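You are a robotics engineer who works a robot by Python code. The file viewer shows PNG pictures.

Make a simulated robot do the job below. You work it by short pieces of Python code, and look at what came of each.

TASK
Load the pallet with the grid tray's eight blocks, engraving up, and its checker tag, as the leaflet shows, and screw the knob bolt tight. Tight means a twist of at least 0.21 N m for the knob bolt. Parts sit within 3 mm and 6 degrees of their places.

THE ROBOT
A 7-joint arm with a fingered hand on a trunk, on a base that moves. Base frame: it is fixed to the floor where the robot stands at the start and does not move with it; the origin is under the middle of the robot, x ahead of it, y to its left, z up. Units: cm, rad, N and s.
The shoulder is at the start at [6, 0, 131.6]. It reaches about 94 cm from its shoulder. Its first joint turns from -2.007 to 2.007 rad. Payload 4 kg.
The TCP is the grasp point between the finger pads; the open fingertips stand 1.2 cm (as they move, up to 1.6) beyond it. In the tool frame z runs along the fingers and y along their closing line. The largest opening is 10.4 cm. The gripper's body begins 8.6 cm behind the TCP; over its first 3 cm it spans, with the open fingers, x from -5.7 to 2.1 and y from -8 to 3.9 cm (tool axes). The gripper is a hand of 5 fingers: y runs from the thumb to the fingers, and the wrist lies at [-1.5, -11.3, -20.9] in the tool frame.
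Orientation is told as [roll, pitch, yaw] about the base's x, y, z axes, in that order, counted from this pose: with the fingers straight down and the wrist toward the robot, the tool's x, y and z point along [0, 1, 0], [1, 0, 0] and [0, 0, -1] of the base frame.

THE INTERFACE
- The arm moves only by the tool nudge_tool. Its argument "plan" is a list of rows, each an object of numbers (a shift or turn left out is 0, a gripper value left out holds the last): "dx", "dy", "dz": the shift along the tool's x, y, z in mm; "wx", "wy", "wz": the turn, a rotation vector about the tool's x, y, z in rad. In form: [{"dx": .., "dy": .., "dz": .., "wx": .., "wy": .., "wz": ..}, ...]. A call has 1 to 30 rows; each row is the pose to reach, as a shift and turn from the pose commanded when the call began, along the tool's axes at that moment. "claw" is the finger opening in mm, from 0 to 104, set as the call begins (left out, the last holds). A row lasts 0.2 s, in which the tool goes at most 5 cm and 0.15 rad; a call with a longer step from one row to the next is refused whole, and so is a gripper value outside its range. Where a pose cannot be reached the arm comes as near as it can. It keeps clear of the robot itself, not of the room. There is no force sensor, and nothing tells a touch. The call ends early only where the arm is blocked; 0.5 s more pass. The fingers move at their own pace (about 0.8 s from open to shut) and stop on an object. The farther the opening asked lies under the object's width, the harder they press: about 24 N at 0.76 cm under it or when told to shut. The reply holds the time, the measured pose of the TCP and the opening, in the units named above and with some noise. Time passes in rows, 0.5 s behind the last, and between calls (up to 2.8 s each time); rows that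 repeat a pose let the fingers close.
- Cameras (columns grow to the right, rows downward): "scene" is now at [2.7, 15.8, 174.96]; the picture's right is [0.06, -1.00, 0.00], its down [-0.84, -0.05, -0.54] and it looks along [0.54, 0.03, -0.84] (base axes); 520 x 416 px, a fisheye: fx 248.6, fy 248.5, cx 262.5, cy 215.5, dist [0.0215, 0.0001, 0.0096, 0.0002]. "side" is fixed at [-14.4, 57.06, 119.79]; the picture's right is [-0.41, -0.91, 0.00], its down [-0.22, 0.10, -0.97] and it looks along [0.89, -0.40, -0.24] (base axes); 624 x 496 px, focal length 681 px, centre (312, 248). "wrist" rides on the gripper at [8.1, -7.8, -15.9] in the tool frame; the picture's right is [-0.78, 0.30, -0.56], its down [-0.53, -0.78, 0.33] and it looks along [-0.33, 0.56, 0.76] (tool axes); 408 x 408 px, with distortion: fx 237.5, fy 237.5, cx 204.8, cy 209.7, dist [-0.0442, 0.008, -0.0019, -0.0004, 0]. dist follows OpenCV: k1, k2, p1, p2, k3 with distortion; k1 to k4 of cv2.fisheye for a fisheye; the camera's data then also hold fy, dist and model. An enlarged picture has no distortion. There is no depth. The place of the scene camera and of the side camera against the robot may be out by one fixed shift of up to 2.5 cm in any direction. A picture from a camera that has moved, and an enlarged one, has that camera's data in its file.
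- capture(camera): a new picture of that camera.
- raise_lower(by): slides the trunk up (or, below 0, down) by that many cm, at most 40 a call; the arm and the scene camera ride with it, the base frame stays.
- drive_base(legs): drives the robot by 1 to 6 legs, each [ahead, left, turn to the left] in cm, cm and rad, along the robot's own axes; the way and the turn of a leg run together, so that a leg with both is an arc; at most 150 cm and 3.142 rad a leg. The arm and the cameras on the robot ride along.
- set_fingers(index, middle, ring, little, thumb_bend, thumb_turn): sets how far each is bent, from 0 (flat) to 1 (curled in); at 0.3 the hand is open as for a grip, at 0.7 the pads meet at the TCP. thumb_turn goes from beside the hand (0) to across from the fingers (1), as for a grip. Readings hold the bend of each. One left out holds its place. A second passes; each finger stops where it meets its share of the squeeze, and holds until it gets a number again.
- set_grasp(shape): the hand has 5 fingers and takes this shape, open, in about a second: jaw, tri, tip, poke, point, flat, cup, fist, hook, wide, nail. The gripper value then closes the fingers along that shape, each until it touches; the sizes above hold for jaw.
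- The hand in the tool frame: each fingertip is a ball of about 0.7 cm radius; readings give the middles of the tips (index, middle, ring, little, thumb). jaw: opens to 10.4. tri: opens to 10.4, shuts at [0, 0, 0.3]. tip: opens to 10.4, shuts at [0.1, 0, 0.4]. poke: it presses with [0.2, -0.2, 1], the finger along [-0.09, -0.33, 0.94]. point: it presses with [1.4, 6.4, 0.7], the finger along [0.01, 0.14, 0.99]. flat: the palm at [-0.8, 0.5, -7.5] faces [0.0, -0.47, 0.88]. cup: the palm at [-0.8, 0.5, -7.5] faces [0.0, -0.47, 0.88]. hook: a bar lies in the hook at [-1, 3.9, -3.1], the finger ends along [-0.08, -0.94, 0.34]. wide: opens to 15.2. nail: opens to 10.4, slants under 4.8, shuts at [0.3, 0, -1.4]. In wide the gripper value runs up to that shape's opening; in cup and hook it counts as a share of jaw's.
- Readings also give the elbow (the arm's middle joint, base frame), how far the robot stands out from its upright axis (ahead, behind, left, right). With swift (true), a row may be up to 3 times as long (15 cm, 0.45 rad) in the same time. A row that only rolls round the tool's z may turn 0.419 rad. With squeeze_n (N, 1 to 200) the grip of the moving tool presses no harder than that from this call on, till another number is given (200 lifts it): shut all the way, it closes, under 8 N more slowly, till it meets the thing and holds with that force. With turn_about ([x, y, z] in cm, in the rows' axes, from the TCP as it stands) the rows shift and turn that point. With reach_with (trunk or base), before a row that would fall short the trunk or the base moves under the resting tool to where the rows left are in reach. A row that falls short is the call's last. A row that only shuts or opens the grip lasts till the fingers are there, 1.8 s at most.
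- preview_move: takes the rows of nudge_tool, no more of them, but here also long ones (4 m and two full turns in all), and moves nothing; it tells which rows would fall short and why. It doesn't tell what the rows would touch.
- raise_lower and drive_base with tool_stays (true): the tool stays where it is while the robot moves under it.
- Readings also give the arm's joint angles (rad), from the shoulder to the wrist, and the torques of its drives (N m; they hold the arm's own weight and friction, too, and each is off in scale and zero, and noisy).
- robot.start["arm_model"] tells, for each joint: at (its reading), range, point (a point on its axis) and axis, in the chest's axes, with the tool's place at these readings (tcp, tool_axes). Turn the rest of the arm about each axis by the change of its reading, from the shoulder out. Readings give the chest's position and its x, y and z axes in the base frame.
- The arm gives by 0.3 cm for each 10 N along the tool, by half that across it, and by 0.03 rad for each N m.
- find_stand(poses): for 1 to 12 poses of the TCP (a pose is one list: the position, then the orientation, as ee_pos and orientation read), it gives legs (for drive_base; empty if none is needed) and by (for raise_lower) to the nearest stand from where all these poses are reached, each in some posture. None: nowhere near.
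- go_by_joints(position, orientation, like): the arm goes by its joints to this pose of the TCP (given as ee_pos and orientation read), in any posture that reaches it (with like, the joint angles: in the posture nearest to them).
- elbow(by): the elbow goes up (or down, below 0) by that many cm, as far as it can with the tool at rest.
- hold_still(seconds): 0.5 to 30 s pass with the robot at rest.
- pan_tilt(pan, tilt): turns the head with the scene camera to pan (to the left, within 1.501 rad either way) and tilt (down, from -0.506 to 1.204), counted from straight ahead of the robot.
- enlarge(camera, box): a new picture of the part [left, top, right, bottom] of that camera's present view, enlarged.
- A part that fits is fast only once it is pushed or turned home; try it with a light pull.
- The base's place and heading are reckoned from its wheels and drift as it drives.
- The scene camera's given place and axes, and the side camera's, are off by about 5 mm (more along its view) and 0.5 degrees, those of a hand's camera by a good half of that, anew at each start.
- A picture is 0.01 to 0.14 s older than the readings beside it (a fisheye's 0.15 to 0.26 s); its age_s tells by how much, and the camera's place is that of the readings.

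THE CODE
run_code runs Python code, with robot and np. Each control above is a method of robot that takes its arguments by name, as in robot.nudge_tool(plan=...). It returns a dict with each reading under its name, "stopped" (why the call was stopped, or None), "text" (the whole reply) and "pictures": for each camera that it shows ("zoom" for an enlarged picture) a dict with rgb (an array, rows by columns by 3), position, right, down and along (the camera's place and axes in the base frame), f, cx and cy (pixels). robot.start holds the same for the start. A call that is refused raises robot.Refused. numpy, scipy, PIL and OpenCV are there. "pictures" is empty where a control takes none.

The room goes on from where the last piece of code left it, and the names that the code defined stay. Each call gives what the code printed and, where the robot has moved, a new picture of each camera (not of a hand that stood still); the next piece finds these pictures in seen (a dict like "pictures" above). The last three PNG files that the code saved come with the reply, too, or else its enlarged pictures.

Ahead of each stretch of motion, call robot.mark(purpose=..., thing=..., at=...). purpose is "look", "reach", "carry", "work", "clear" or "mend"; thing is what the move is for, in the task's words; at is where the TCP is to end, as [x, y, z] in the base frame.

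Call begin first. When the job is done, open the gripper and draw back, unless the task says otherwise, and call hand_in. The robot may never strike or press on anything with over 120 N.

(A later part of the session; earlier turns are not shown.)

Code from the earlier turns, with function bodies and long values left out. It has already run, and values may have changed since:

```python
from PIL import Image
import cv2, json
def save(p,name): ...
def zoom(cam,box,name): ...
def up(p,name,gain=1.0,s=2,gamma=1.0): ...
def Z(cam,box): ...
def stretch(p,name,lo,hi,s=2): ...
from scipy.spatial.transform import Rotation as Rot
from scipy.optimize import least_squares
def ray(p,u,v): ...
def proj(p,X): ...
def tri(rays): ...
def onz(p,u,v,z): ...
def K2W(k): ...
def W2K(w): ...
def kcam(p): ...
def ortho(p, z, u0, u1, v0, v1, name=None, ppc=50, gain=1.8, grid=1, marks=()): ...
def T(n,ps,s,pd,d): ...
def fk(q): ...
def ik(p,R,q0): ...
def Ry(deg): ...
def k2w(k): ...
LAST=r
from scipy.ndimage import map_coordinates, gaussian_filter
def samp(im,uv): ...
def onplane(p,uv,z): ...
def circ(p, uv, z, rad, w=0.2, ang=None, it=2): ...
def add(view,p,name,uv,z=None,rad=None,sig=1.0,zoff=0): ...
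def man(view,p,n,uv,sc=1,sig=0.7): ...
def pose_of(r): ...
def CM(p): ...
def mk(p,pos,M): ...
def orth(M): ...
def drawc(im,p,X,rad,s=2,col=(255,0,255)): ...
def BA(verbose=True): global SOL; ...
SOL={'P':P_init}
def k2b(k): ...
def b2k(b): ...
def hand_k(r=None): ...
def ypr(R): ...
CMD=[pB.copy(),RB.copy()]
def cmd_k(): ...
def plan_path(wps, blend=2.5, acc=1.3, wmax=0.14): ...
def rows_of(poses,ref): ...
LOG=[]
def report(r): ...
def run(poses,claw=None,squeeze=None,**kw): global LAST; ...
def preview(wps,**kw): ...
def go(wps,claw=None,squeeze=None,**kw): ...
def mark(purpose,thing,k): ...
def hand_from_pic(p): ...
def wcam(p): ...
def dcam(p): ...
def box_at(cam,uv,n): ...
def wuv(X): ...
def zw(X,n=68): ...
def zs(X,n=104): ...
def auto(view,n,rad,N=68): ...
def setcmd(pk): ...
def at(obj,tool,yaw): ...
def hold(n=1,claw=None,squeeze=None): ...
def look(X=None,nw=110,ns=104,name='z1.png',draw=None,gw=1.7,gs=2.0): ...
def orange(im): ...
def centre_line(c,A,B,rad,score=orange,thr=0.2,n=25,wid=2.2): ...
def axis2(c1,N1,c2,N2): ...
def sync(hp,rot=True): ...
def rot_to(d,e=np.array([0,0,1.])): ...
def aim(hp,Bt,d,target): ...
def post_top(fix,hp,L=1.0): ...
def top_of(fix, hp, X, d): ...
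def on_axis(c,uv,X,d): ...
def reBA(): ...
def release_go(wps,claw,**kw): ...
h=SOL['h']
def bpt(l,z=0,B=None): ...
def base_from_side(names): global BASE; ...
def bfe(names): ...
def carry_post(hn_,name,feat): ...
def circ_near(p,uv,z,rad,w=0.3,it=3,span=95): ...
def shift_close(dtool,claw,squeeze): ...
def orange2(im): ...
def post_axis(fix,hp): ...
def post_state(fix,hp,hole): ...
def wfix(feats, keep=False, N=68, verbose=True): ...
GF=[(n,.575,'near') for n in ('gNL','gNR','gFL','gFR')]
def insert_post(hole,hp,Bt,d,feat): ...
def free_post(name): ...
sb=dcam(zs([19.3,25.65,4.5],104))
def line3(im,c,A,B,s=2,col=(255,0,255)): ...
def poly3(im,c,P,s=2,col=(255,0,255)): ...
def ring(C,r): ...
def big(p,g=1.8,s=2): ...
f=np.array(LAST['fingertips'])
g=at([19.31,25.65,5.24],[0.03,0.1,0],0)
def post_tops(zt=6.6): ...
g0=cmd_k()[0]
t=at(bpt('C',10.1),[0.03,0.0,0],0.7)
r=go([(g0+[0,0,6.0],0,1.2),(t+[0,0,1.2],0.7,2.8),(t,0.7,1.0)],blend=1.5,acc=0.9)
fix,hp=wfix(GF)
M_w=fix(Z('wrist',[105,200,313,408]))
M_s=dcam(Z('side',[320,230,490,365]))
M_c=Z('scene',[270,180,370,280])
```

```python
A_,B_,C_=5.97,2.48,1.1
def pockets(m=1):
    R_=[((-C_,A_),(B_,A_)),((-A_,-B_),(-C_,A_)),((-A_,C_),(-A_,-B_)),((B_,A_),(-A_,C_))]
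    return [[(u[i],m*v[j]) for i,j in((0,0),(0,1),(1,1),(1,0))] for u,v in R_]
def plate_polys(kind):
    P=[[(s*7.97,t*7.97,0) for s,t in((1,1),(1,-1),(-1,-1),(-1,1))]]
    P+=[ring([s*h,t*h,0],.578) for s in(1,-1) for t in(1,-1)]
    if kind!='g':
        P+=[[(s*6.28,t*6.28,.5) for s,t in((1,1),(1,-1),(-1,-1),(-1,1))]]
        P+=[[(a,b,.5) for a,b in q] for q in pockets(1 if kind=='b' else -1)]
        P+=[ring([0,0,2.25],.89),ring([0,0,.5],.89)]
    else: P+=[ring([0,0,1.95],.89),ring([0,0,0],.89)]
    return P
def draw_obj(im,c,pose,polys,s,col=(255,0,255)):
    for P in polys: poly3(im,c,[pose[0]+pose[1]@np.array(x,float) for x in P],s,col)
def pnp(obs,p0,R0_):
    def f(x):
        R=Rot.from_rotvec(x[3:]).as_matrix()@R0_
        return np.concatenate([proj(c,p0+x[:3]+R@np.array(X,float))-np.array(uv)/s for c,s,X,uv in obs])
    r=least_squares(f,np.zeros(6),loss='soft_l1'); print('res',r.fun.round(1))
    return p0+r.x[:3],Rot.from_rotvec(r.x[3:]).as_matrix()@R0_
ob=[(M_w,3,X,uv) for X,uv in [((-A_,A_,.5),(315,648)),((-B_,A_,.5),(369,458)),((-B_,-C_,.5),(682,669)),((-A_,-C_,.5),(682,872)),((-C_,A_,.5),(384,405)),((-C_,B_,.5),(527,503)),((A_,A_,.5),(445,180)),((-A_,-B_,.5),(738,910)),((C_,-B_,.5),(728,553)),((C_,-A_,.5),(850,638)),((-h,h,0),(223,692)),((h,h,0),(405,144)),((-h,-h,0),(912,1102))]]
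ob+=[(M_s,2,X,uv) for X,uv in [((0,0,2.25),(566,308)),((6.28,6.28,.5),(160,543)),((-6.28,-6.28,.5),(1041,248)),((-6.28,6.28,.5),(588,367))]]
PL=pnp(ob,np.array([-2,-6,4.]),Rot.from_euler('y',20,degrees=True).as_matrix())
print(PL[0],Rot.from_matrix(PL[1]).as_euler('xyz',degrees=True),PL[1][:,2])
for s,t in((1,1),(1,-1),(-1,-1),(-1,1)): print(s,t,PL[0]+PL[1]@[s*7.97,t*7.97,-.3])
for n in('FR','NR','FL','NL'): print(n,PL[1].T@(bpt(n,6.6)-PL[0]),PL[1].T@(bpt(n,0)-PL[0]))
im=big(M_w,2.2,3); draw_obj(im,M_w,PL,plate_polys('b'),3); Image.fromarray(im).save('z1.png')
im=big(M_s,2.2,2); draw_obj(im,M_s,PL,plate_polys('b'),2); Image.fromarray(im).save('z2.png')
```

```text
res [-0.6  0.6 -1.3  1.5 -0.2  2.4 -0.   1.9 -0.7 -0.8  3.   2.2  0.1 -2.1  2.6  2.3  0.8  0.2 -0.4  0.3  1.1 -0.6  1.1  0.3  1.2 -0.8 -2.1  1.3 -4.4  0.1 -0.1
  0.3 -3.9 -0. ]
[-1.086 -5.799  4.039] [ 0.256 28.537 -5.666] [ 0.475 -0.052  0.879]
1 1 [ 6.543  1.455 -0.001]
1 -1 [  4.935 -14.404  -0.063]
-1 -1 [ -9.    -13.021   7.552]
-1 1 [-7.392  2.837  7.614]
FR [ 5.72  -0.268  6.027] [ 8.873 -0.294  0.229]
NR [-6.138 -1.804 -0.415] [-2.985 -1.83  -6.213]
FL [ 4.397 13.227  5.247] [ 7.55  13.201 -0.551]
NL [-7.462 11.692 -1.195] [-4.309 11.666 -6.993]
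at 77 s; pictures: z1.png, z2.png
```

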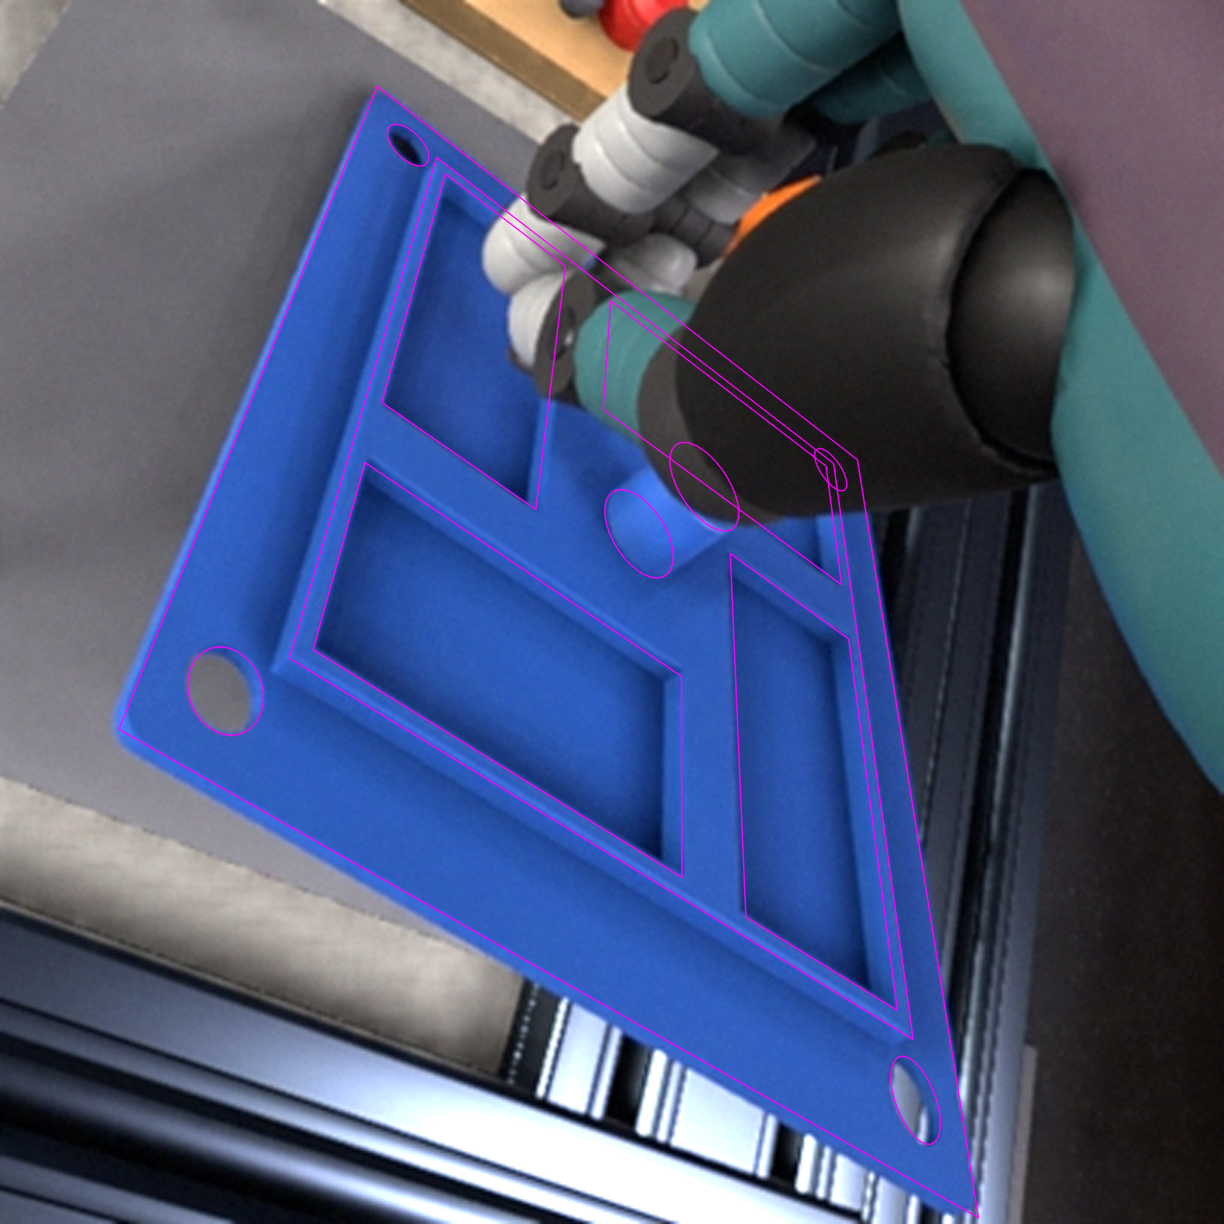

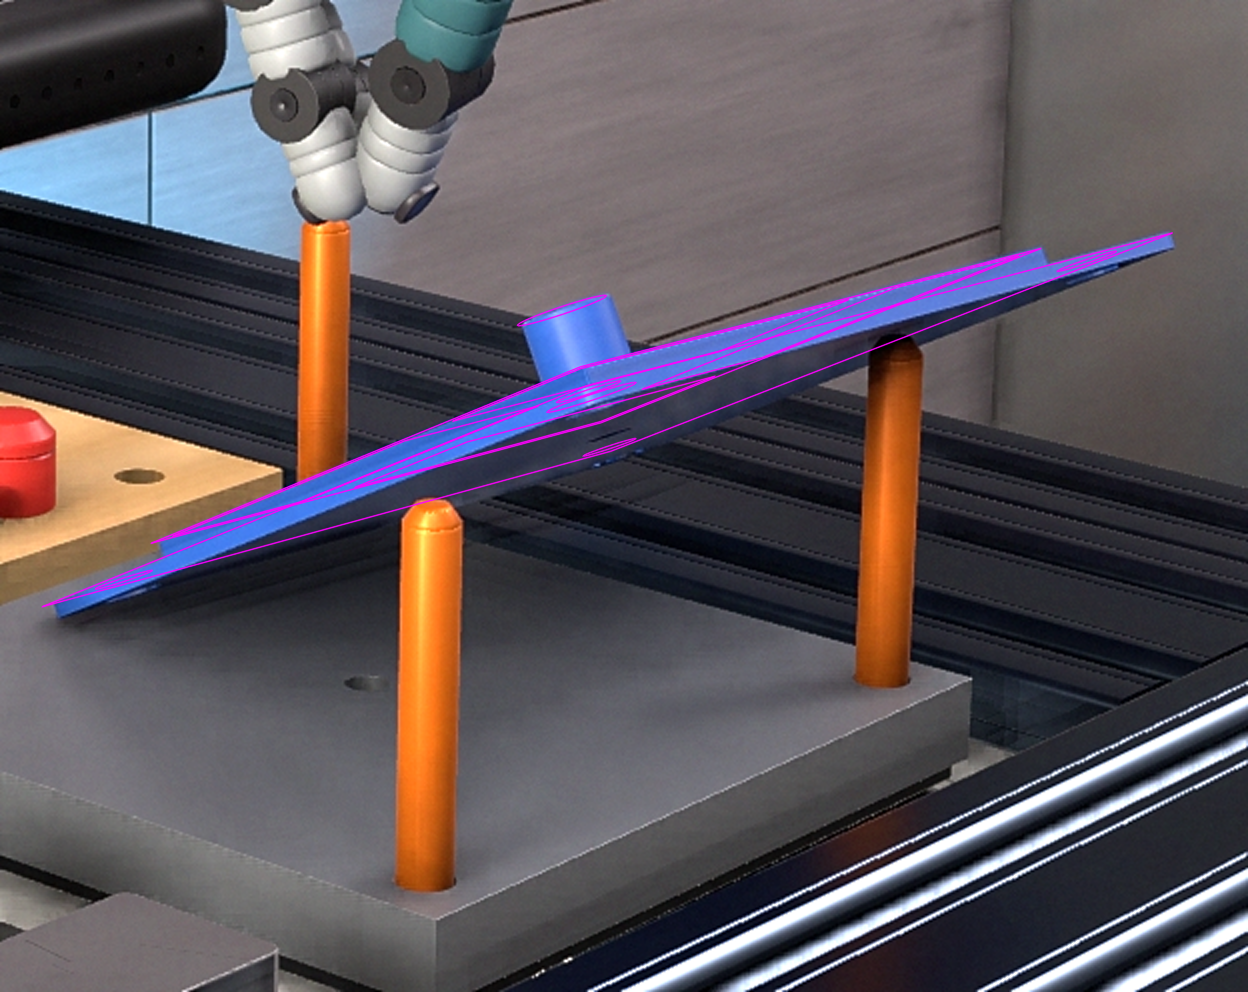

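```python
sync(hp)
Rg=PL[1]@Ry(-50); n_=PL[1][:,2]
gp=PL[0]+n_*2.3-Rg@[0.0,0.17,0]
print(gp,ypr(Rg),'FR top in tool',Rg.T@(bpt('FR',6.6)-gp))
wps=[(gp+n_*3.6,Rg,2.0),(gp,Rg,0.9)]
preview(wps,blend=0.8)
mark('mend','blue tray',gp-n_*0.5)
r=go(wps,claw=34,squeeze=14,blend=0.8)
ca,cb=look(PL[0]+[0,0,2],nw=260,ns=170)
```

```text
[-0.076 -5.778  6.112] [-22.475  18.064 -59.348] FR top in tool [ 4.21   4.052 -3.727]
13 rows every row is in reach
fingertips at the last pose, as now bent (base frame): [[65.7, 8.5, 92.0], [64.9, 7.1, 92.6], [66.1, 7.3, 98.9], [65.8, 6.5, 99.8], [64.8, 8.4, 92.7]]
t 79.9 tcp [-0.108 -5.87   6.069] ypr [-22.93  17.85 -59.14] err [-0.03 -0.09 -0.04] w 3.22 stop None q [-0.09  0.95 -0.    1.57 -0.63  0.86  1.4 ]
at 80 s; pictures: scene, wrist, side, z1.png
```

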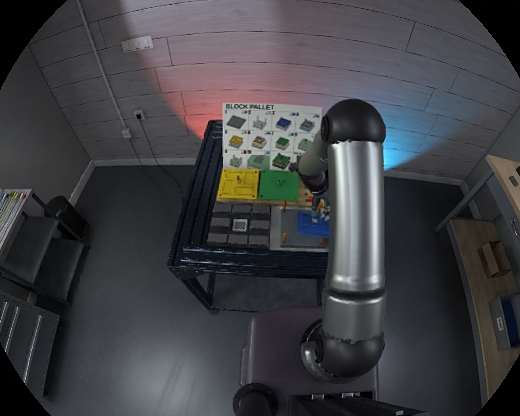

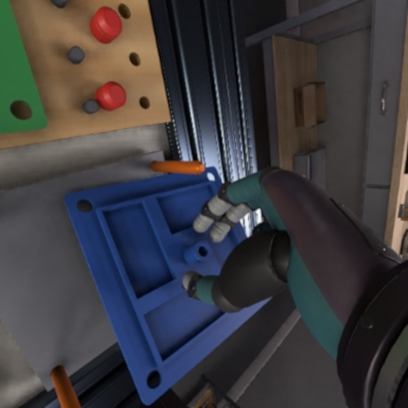

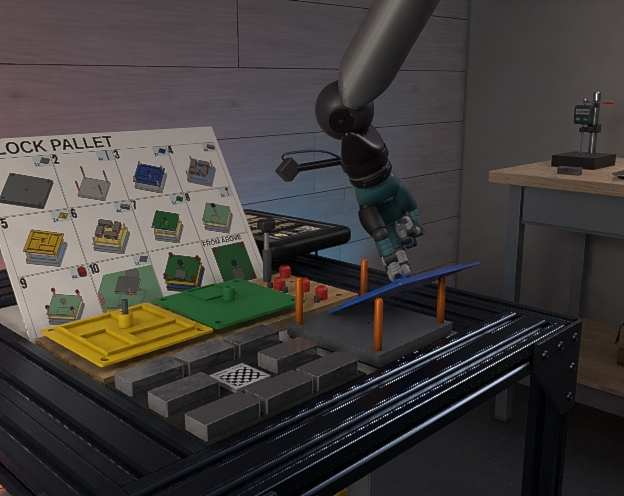

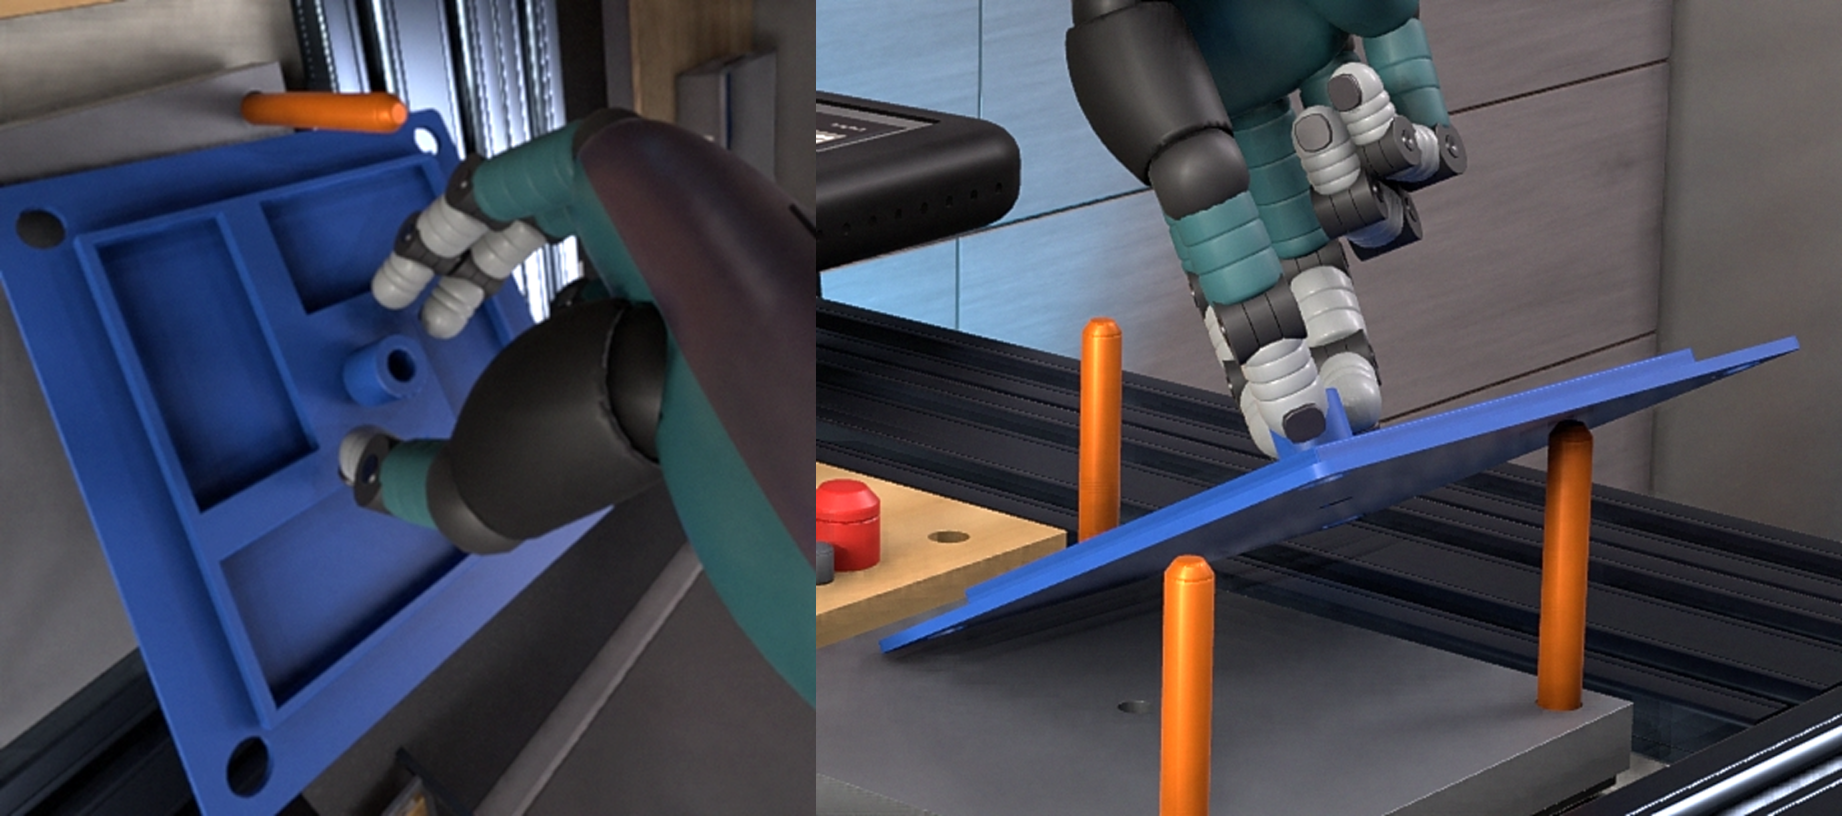

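```python
KW=np.array([[237.5,0,204.8],[0,237.5,209.7],[0,0,1]]);DW=np.array([-0.0442,0.008,-0.0019,-0.0004,0])
def tcam(p): return mk(p,SOL['wp'],SOL['wm'])
def tuv(X):
    Y=(np.asarray(X,float)-SOL['wp'])@SOL['wm']
    return cv2.projectPoints(Y.reshape(-1,3),np.zeros(3),np.zeros(3),KW,DW)[0].reshape(-1,2).squeeze()
def zt(X,n=68): return tcam(Z('wrist',box_at('wrist',tuv(X),n)))
def cam_in(pose,c): return mk(c,pose[1].T@(c['position']-pose[0]),pose[1].T@CM(c))
def comp(a,b): return a[0]+a[1]@b[0],a[1]@b[1]
def inv(a): return -a[1].T@a[0],a[1].T
def pmask(im,kind):
    im=im.astype(float);R_,G_,Bl=im[...,0],im[...,1],im[...,2];s=im.sum(-1)+12
    return {'b':(Bl-R_)/s>0.22,'y':((np.minimum(R_,G_)-Bl)/s>0.24)&(G_>0.68*R_),'g':(G_-np.maximum(R_,Bl))/s>0.13}[kind]
def hole_obs(c,X,kind,rad=.578):
    # c: camera in the plate frame; find the hole nearest to X, refine on its near rim
    u0=proj(c,X); m=~pmask(cv2.GaussianBlur(c['rgb'],(0,0),1.2),kind)
    n,lab,st,cen=cv2.connectedComponentsWithStats(m.astype(np.uint8))
    rp=rad*c['f']/((X-c['position'])@c['along']); Hh,W=m.shape; best=None
    for i in range(1,n):
        x,y,w,hh,a=st[i]
        if x==0 or y==0 or x+w==W or y+hh==Hh or a<0.12*rp*rp or max(w,hh)>3.2*rp: continue
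        dd=np.linalg.norm(cen[i]+.5-u0)
        if dd<3.5*rp and (best is None or dd<best[0]): best=(dd,cen[i]+.5)
    out=[]
    for s0 in ([best[1]] if best else [])+[u0]:
        u,r_,e=circ_near(c,s0,X[2],rad,w=0.3); out.append((e+abs(r_-rad)*.3,u,r_,e))
    _,u,r_,e=min(out,key=lambda o:o[0])
    return u,r_,e
def plate_in_hand(P,kind,boss=True,verbose=True):
    ztop=1.95 if kind=='g' else 2.25
    for it in range(2):
        ob=[]
        for s,t in((1,1),(1,-1),(-1,-1),(-1,1)):
            X=np.array([s*h,t*h,0]); Xt=P[0]+P[1]@X; uv=tuv(Xt)
            if min(uv)<8 or max(uv)>400: continue
            c=zt(Xt,80); u,r_,e=hole_obs(cam_in(P,c),X,kind); ok=e<0.012 and abs(r_-.578)<0.05
            if verbose and it: print((s,t),round(r_,3),round(e,3),ok)
            if ok: ob.append((c,X,u,1))
        if boss:
            X=np.array([0,0,ztop]); c=zt(P[0]+P[1]@X,68); ci=cam_in(P,c); u,r_,e=circ_near(ci,proj(ci,X),ztop,.45,w=0.25); ok=e<0.015 and abs(r_-.45)<.05
            if verbose and it: print('boss',round(r_,3),round(e,3),ok)
            if ok: ob.append((c,X,u,3))
        def f(x):
            R=Rot.from_rotvec(x[3:]).as_matrix()@P[1]
            return np.r_[np.concatenate([(proj(c,P[0]+x[:3]+R@X)-u)/sg for c,X,u,sg in ob]),x[:3]/1.0,x[3:]/0.2]
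        r=least_squares(f,np.zeros(6)); P=(P[0]+r.x[:3],Rot.from_rotvec(r.x[3:]).as_matrix()@P[1])
    print(len(ob),'obs, res',abs(r.fun[:-6]).max().round(1),'centre in tool',P[0],'normal',P[1][:,2],'boss at tips',(P[0]+P[1][:,2]*(0.35-P[0][2])/P[1][2,2])[:2])
    return P
PT_=plate_in_hand(comp(inv(hand_k()),PL),'b')
print(LAST['fingertips'],LAST['bend'])
```

```text
(1, 1) 0.573 0.001 True
(1, -1) 0.552 0.01 True
(-1, -1) 0.506 0.05 False
(-1, 1) 0.576 0.001 True
boss 0.479 0.007 True
4 obs, res 0.1 centre in tool [0.077 0.103 2.35 ] normal [-0.017  0.001 -1.   ] boss at tips [0.043 0.105]
[[0.89, 2.35, 0.41], [-0.83, 2.39, 0.42], [-2.56, -0.7, -5.57], [-3.57, -0.84, -6.27], [0.01, -2.56, 0.23]] [0.57, 0.57, 0.95, 0.96, 0.58, 1.0]
at 80 s; pictures: 514_zoom.png, 515_zoom.png, 516_zoom.png
```

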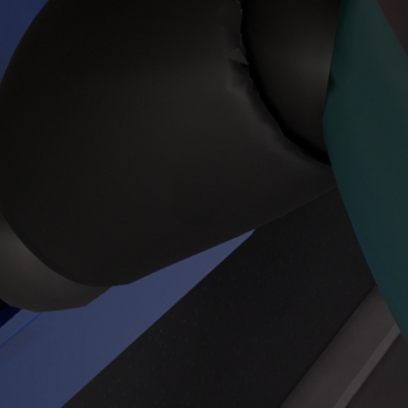

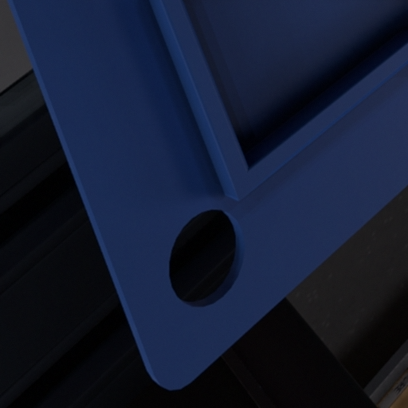

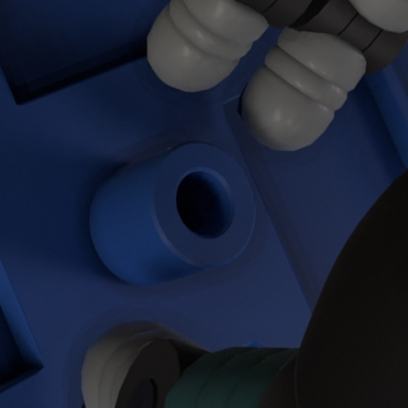

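```python
def tool_move(d,n=2,**kw):
    p=CMD[0].copy();R=CMD[1].copy(); d=np.asarray(d,float)
    return run([(p+R@d*(i+1)/n,R) for i in range(n)],**kw)
r=tool_move([0.02,-0.05,0.6],2)
def fingers(**kw):
    global LAST
    r=robot.set_fingers(**kw); LAST=r; print(r['fingertips'][:2],r['fingertips'][4],r['bend'],r['width']); return r
r=fingers(index=0.652,middle=0.652,thumb_bend=0.68)
PT_=plate_in_hand((PT_[0]-[0,0,.6],PT_[1]),'b')
ca,cb=look(nw=90,ns=120,gw=2.5)
```

```text
t 80.6 tcp [-0.29  -5.759  5.649] ypr [-22.99  17.96 -59.03] err [ 0.08 -0.06  0.06] w 3.22 stop None q [-0.1   0.96 -0.01  1.58 -0.63  0.85  1.41]
[[0.58, 1.28, 0.37], [-1.09, 1.31, 0.39]] [0.0, -1.58, 0.37] [0.66, 0.65, 0.95, 0.96, 0.66, 1.0] 1.38
(1, 1) 0.577 0.003 True
(1, -1) 0.46 0.029 False
(-1, -1) 0.7 0.032 False
(-1, 1) 0.578 0.002 True
boss 0.461 0.003 True
3 obs, res 0.0 centre in tool [-0.073 -0.039  1.884] normal [-0.005  0.004 -1.   ] boss at tips [-0.08  -0.033]
at 82 s; pictures: scene, wrist, side, z1.png
```

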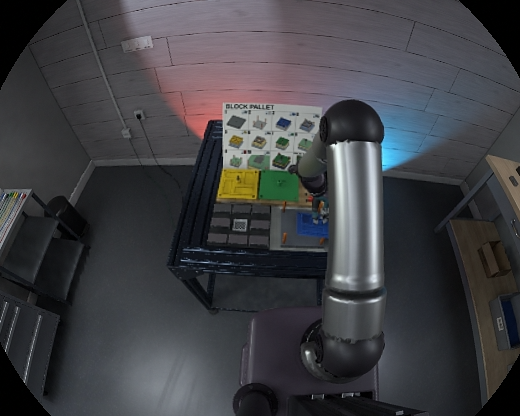

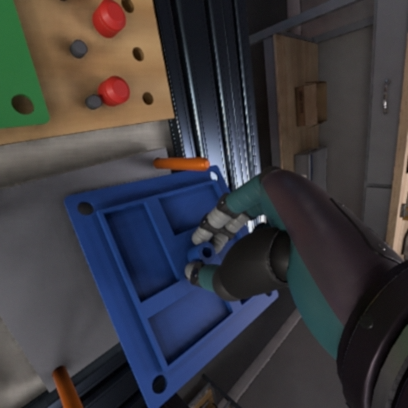

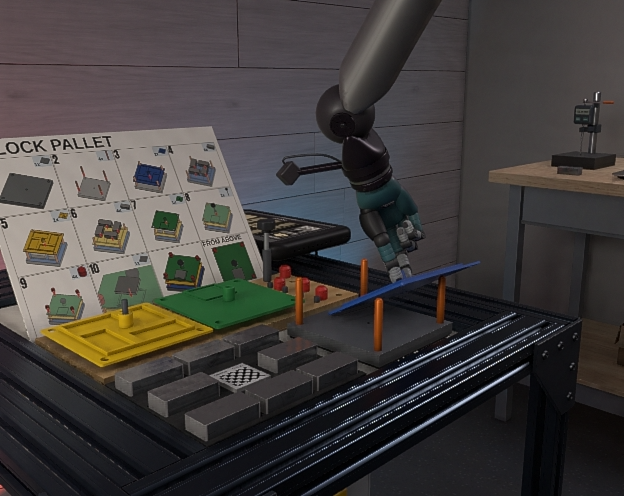

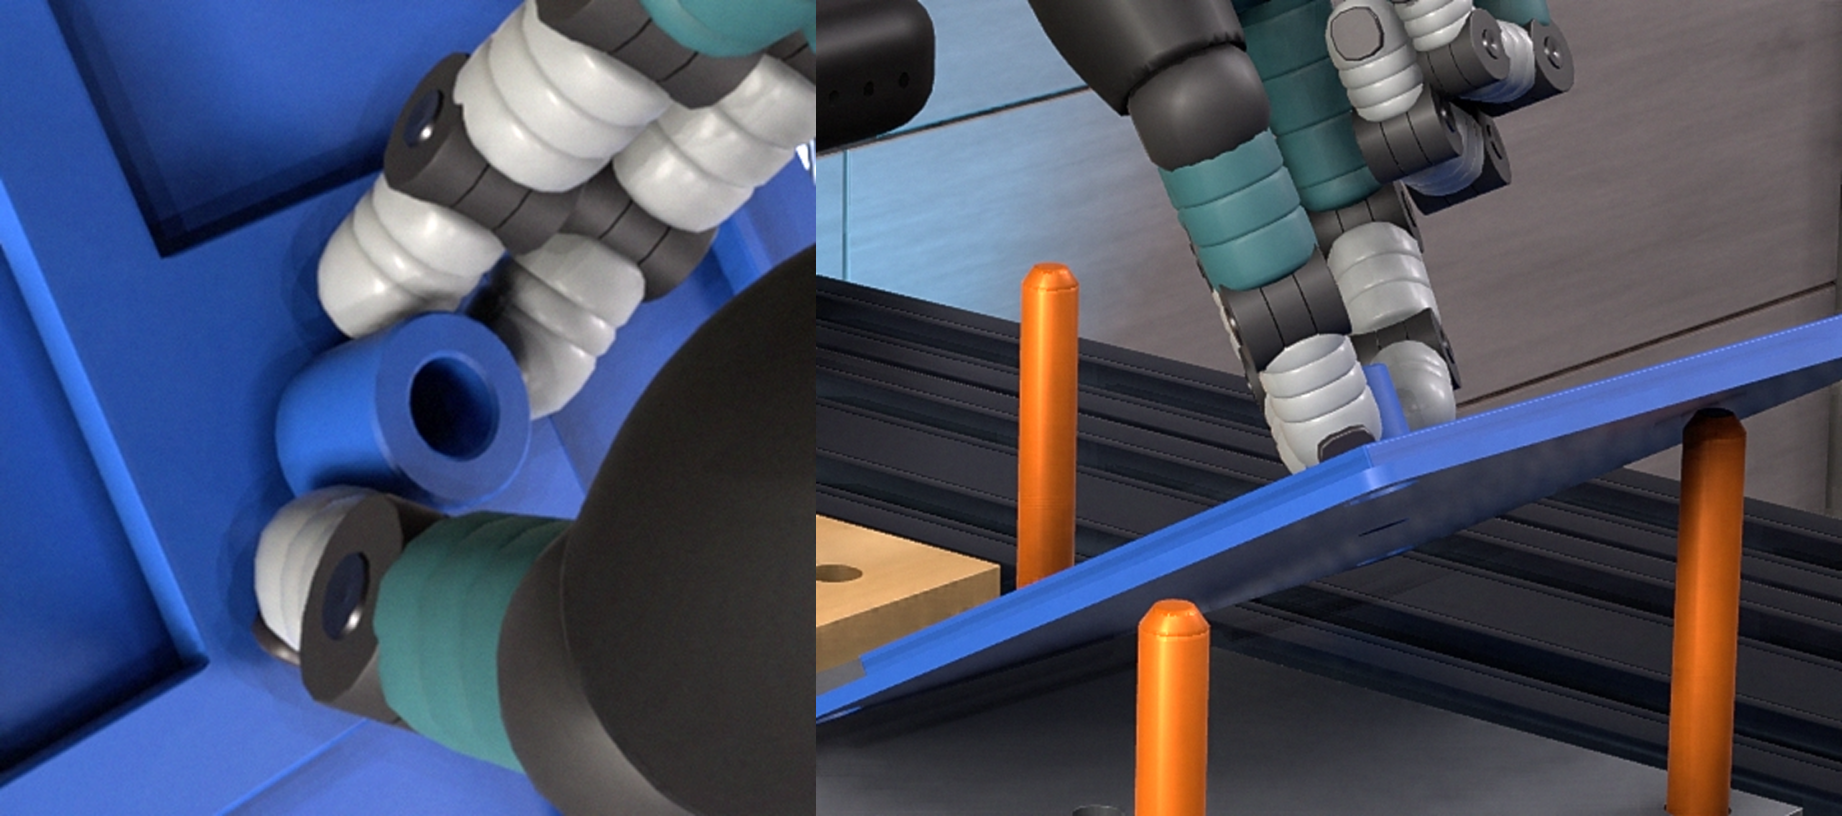

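```python
pc,Rc=cmd_k()
r=go([(pc+[-0.15,0,0.9],None,0.3)]); print(r['fingertips'],r['bend'])
PT1=plate_in_hand(PT_,'b')
r=robot.hold_still(seconds=1.0); LAST=r; print(r['fingertips'],r['bend'])
PT2=plate_in_hand(PT1,'b')
ca,cb=look(nw=90,ns=170,gw=2.5)
```

```text
t 83.2 tcp [-0.638 -5.606  6.55 ] ypr [-23.1   17.9  -59.14] err [-0.12  0.09  0.06] w 1.37 stop None q [-0.1   0.94 -0.01  1.59 -0.62  0.86  1.4 ]
[[0.55, 1.28, 0.36], [-1.09, 1.31, 0.39], [-2.56, -0.7, -5.57], [-3.57, -0.84, -6.27], [0.08, -1.6, 0.49]] [0.66, 0.65, 0.95, 0.96, 0.69, 1.0]
(1, 1) 0.575 0.002 True
(1, -1) 0.494 0.042 False
(-1, -1) 0.598 0.071 False
(-1, 1) 0.578 0.004 True
boss 0.451 0.003 True
3 obs, res 0.1 centre in tool [0.363 0.07  2.502] normal [ 0.015 -0.072 -0.997] boss at tips [ 0.395 -0.086]
[[0.63, 1.46, 0.43], [-1.09, 1.31, 0.39], [-2.56, -0.7, -5.57], [-3.57, -0.84, -6.27], [0.13, -1.54, 0.52]] [0.65, 0.65, 0.95, 0.96, 0.69, 1.0]
(1, 1) 0.577 0.001 True
(1, -1) 0.503 0.03 False
(-1, -1) 0.559 0.063 False
(-1, 1) 0.575 0.001 True
boss 0.46 0.003 True
3 obs, res 0.0 centre in tool [0.422 0.106 2.542] normal [ 0.014 -0.053 -0.998] boss at tips [ 0.453 -0.011]
at 84 s; pictures: scene, wrist, side, z1.png
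```

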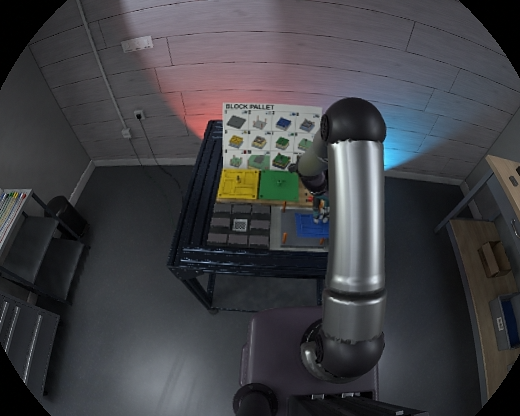

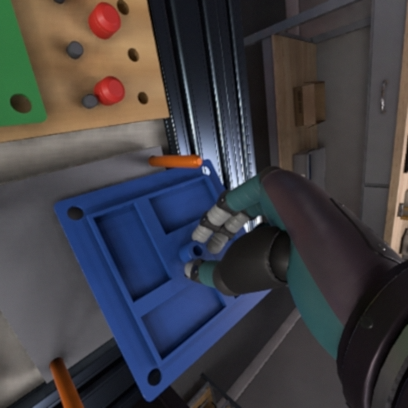

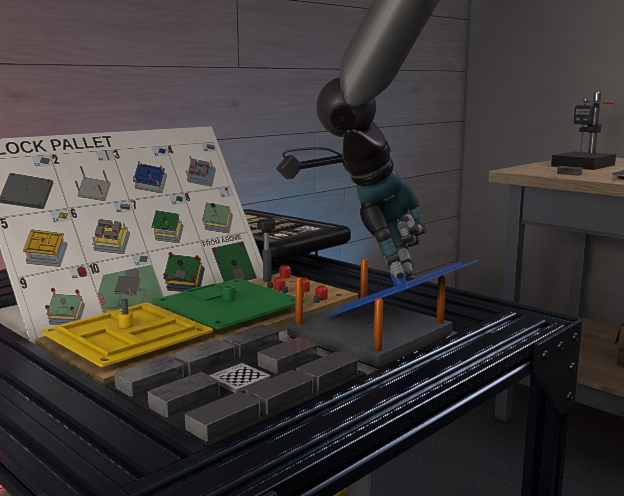

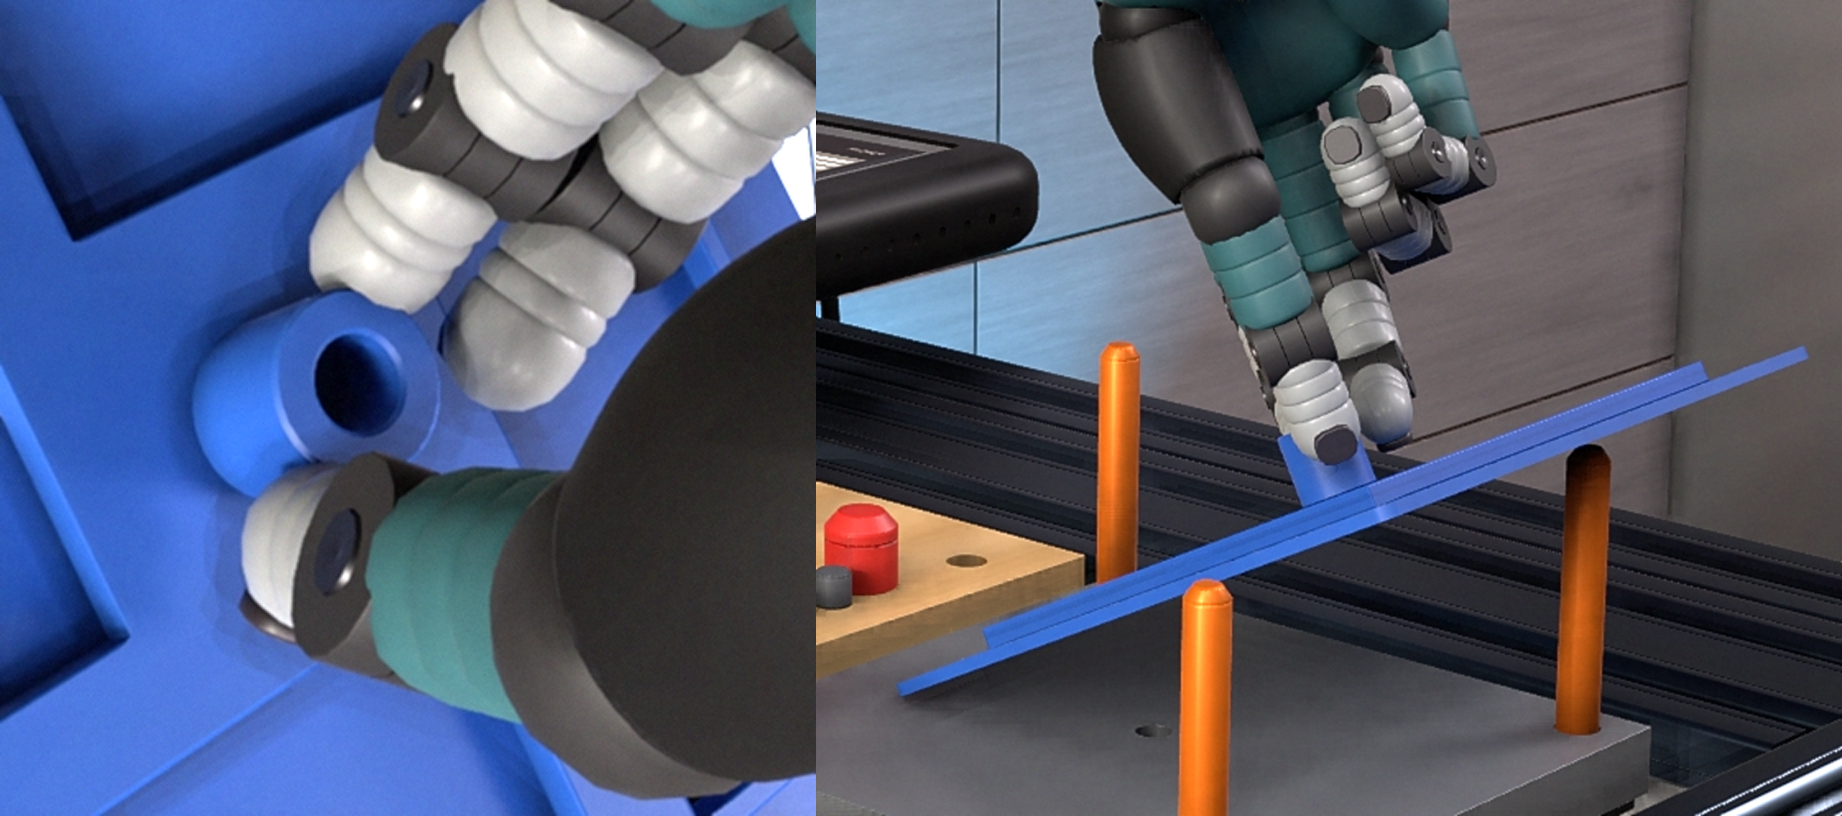

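```python
fix,hp=wfix([('gNR',.575,'near')])
Pk=comp(hp,PT2); print(Pk[0],Rot.from_matrix(Pk[1]).as_euler('xyz',degrees=True))
for s,t in((1,1),(1,-1),(-1,-1),(-1,1)): print(s,t,Pk[0]+Pk[1]@[s*7.97,t*7.97,-.3])
print('NR top in plate',Pk[1].T@(bpt('NR',6.6)-Pk[0]))
c=dcam(Z('side',[320,230,490,365])); im=big(c,2.2,2); draw_obj(im,c,Pk,plate_polys('b'),2); Image.fromarray(im).save('z2.png')
for l in LOG[-8:]: print(l[2]['time'],l[2]['joint torques'],l[2]['bend'])
print(LAST['text'])
```

```text
gNR [3.6 7.1] 0.576 0.001 True
1 feat; hand [-0.557 -5.679  6.563] [-22.92  17.86 -59.14] vs cmd [-0.04  0.02  0.07] dx [ 0.063 -0.018  0.013 -0.    -0.    -0.001] res 0.1
[-1.416 -5.415  4.146] [-1.097 27.55  -1.256]
1 1 [5.614 2.396 0.058]
1 -1 [  5.405 -13.541   0.329]
-1 -1 [ -8.724 -13.231   7.701]
-1 1 [-8.515  2.706  7.431]
NR top in plate [-5.903 -1.737 -0.345]
66.2 [0.35, -16.43, -6.14, -2.03, -0.16, 0.3, 0.03] [0.58, 0.58, 0.95, 0.96, 0.57, 1.0]
69.7 [0.29, -22.78, -0.35, -5.98, -0.34, -0.22, 0.01] [0.57, 0.57, 0.95, 0.96, 0.57, 1.0]
70.5 [-0.75, -22.54, -0.83, -5.35, -0.45, -0.37, 0.13] [0.57, 0.57, 0.95, 0.96, 0.57, 1.0]
71.8 [-0.93, -21.8, -0.71, -4.13, -0.25, -0.01, 0.06] [0.68, 0.67, 0.96, 0.97, 0.62, 1.0]
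76.3 [0.14, -14.74, -4.97, -1.7, 0.27, -0.26, 0.11] [0.72, 0.71, 1.0, 1.0, 0.68, 1.0]
79.9 [-0.61, -18.39, -1.63, -3.27, -0.54, 0.33, 0.14] [0.57, 0.57, 0.95, 0.96, 0.58, 1.0]
80.6 [-0.09, -18.37, -1.0, -3.0, -0.32, 0.44, 0.08] [0.57, 0.57, 0.95, 0.96, 0.58, 1.0]
83.2 [0.21, -19.19, -1.63, -3.81, -0.45, 0.6, 0.03] [0.66, 0.65, 0.95, 0.96, 0.69, 1.0]
time: 84.2
ee_pos: [64.65, 8.09, 93.18]
orientation: [-0.403, 0.312, -0.672]
width: 1.42
shape: fingers
bend: [0.65, 0.65, 0.95, 0.96, 0.69, 1.0]
fingertips: [[0.63, 1.46, 0.43], [-1.09, 1.31, 0.39], [-2.56, -0.7, -5.57], [-3.57, -0.84, -6.27], [0.13, -1.54, 0.52]]
joint angles: [-0.096, 0.937, -0.007, 1.593, -0.625, 0.857, 1.405]
joint torques: [-0.2, -18.88, -1.46, -3.77, -0.52, 0.4, 0.09]
elbow: [47.06, 7.63, 144.42]
trunk travel left (down, up): [-81.6, 17.4]
robot x, y, heading: [15.94, -6.82, 0.352]
stands out: [60.2, 27.6, 27.6, 27.6]
chest position: [16.23, -6.67, 123.66]
chest axes: [[0.937, 0.3493, -0.0019], [-0.3493, 0.937, -0.0008], [0.0015, 0.0014, 1.0]]
head pan, tilt: [0.058, 0.995]
at 84 s; pictures: z2.png
```

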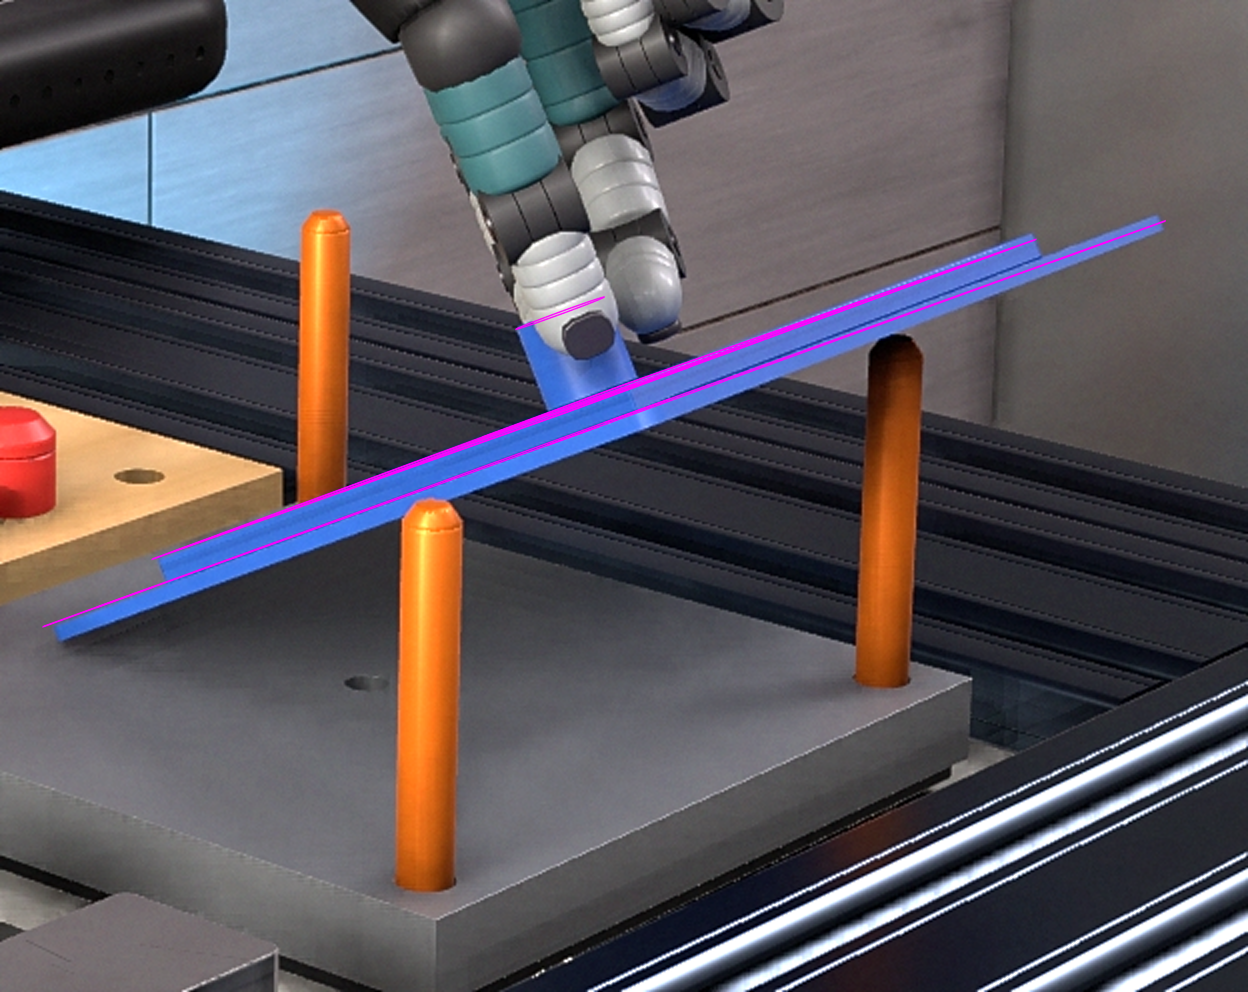

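```python
sync(hp)
mark('mend','blue tray',gp-n_*0.5)
p,R=CMD[0].copy(),CMD[1].copy()
r=run([(p,R),(p-R[:,2]*0.5,R),(p-R[:,2]*1.0,R)],claw=34)
r=robot.set_grasp(shape='tip'); LAST=r; print(r['fingertips'])
PT_=plate_in_hand((PT2[0]+[0,0,1.05],PT2[1]),'b')
ca,cb=look(nw=200,ns=170,gw=2.5)
```

```text
t 85.3 tcp [-0.032 -5.813  7.389] ypr [-22.87  17.96 -59.14] err [ 0.05 -0.09 -0.05] w 3.2 stop None q [-0.09  0.92 -0.    1.58 -0.62  0.88  1.39]
[[0.05, 5.77, 0.19], [-0.93, -0.36, -4.57], [-2.56, -0.7, -5.57], [-3.57, -0.84, -6.27], [-0.03, -5.92, 0.21]]
(1, 1) 0.576 0.001 True
(1, -1) 0.563 0.008 True
(-1, -1) 0.359 0.033 False
(-1, 1) 0.576 0.002 True
boss 0.479 0.005 True
4 obs, res 0.2 centre in tool [0.485 0.121 3.586] normal [ 0.017 -0.025 -1.   ] boss at tips [0.541 0.04 ]
at 94 s; pictures: scene, wrist, side, z1.png
```

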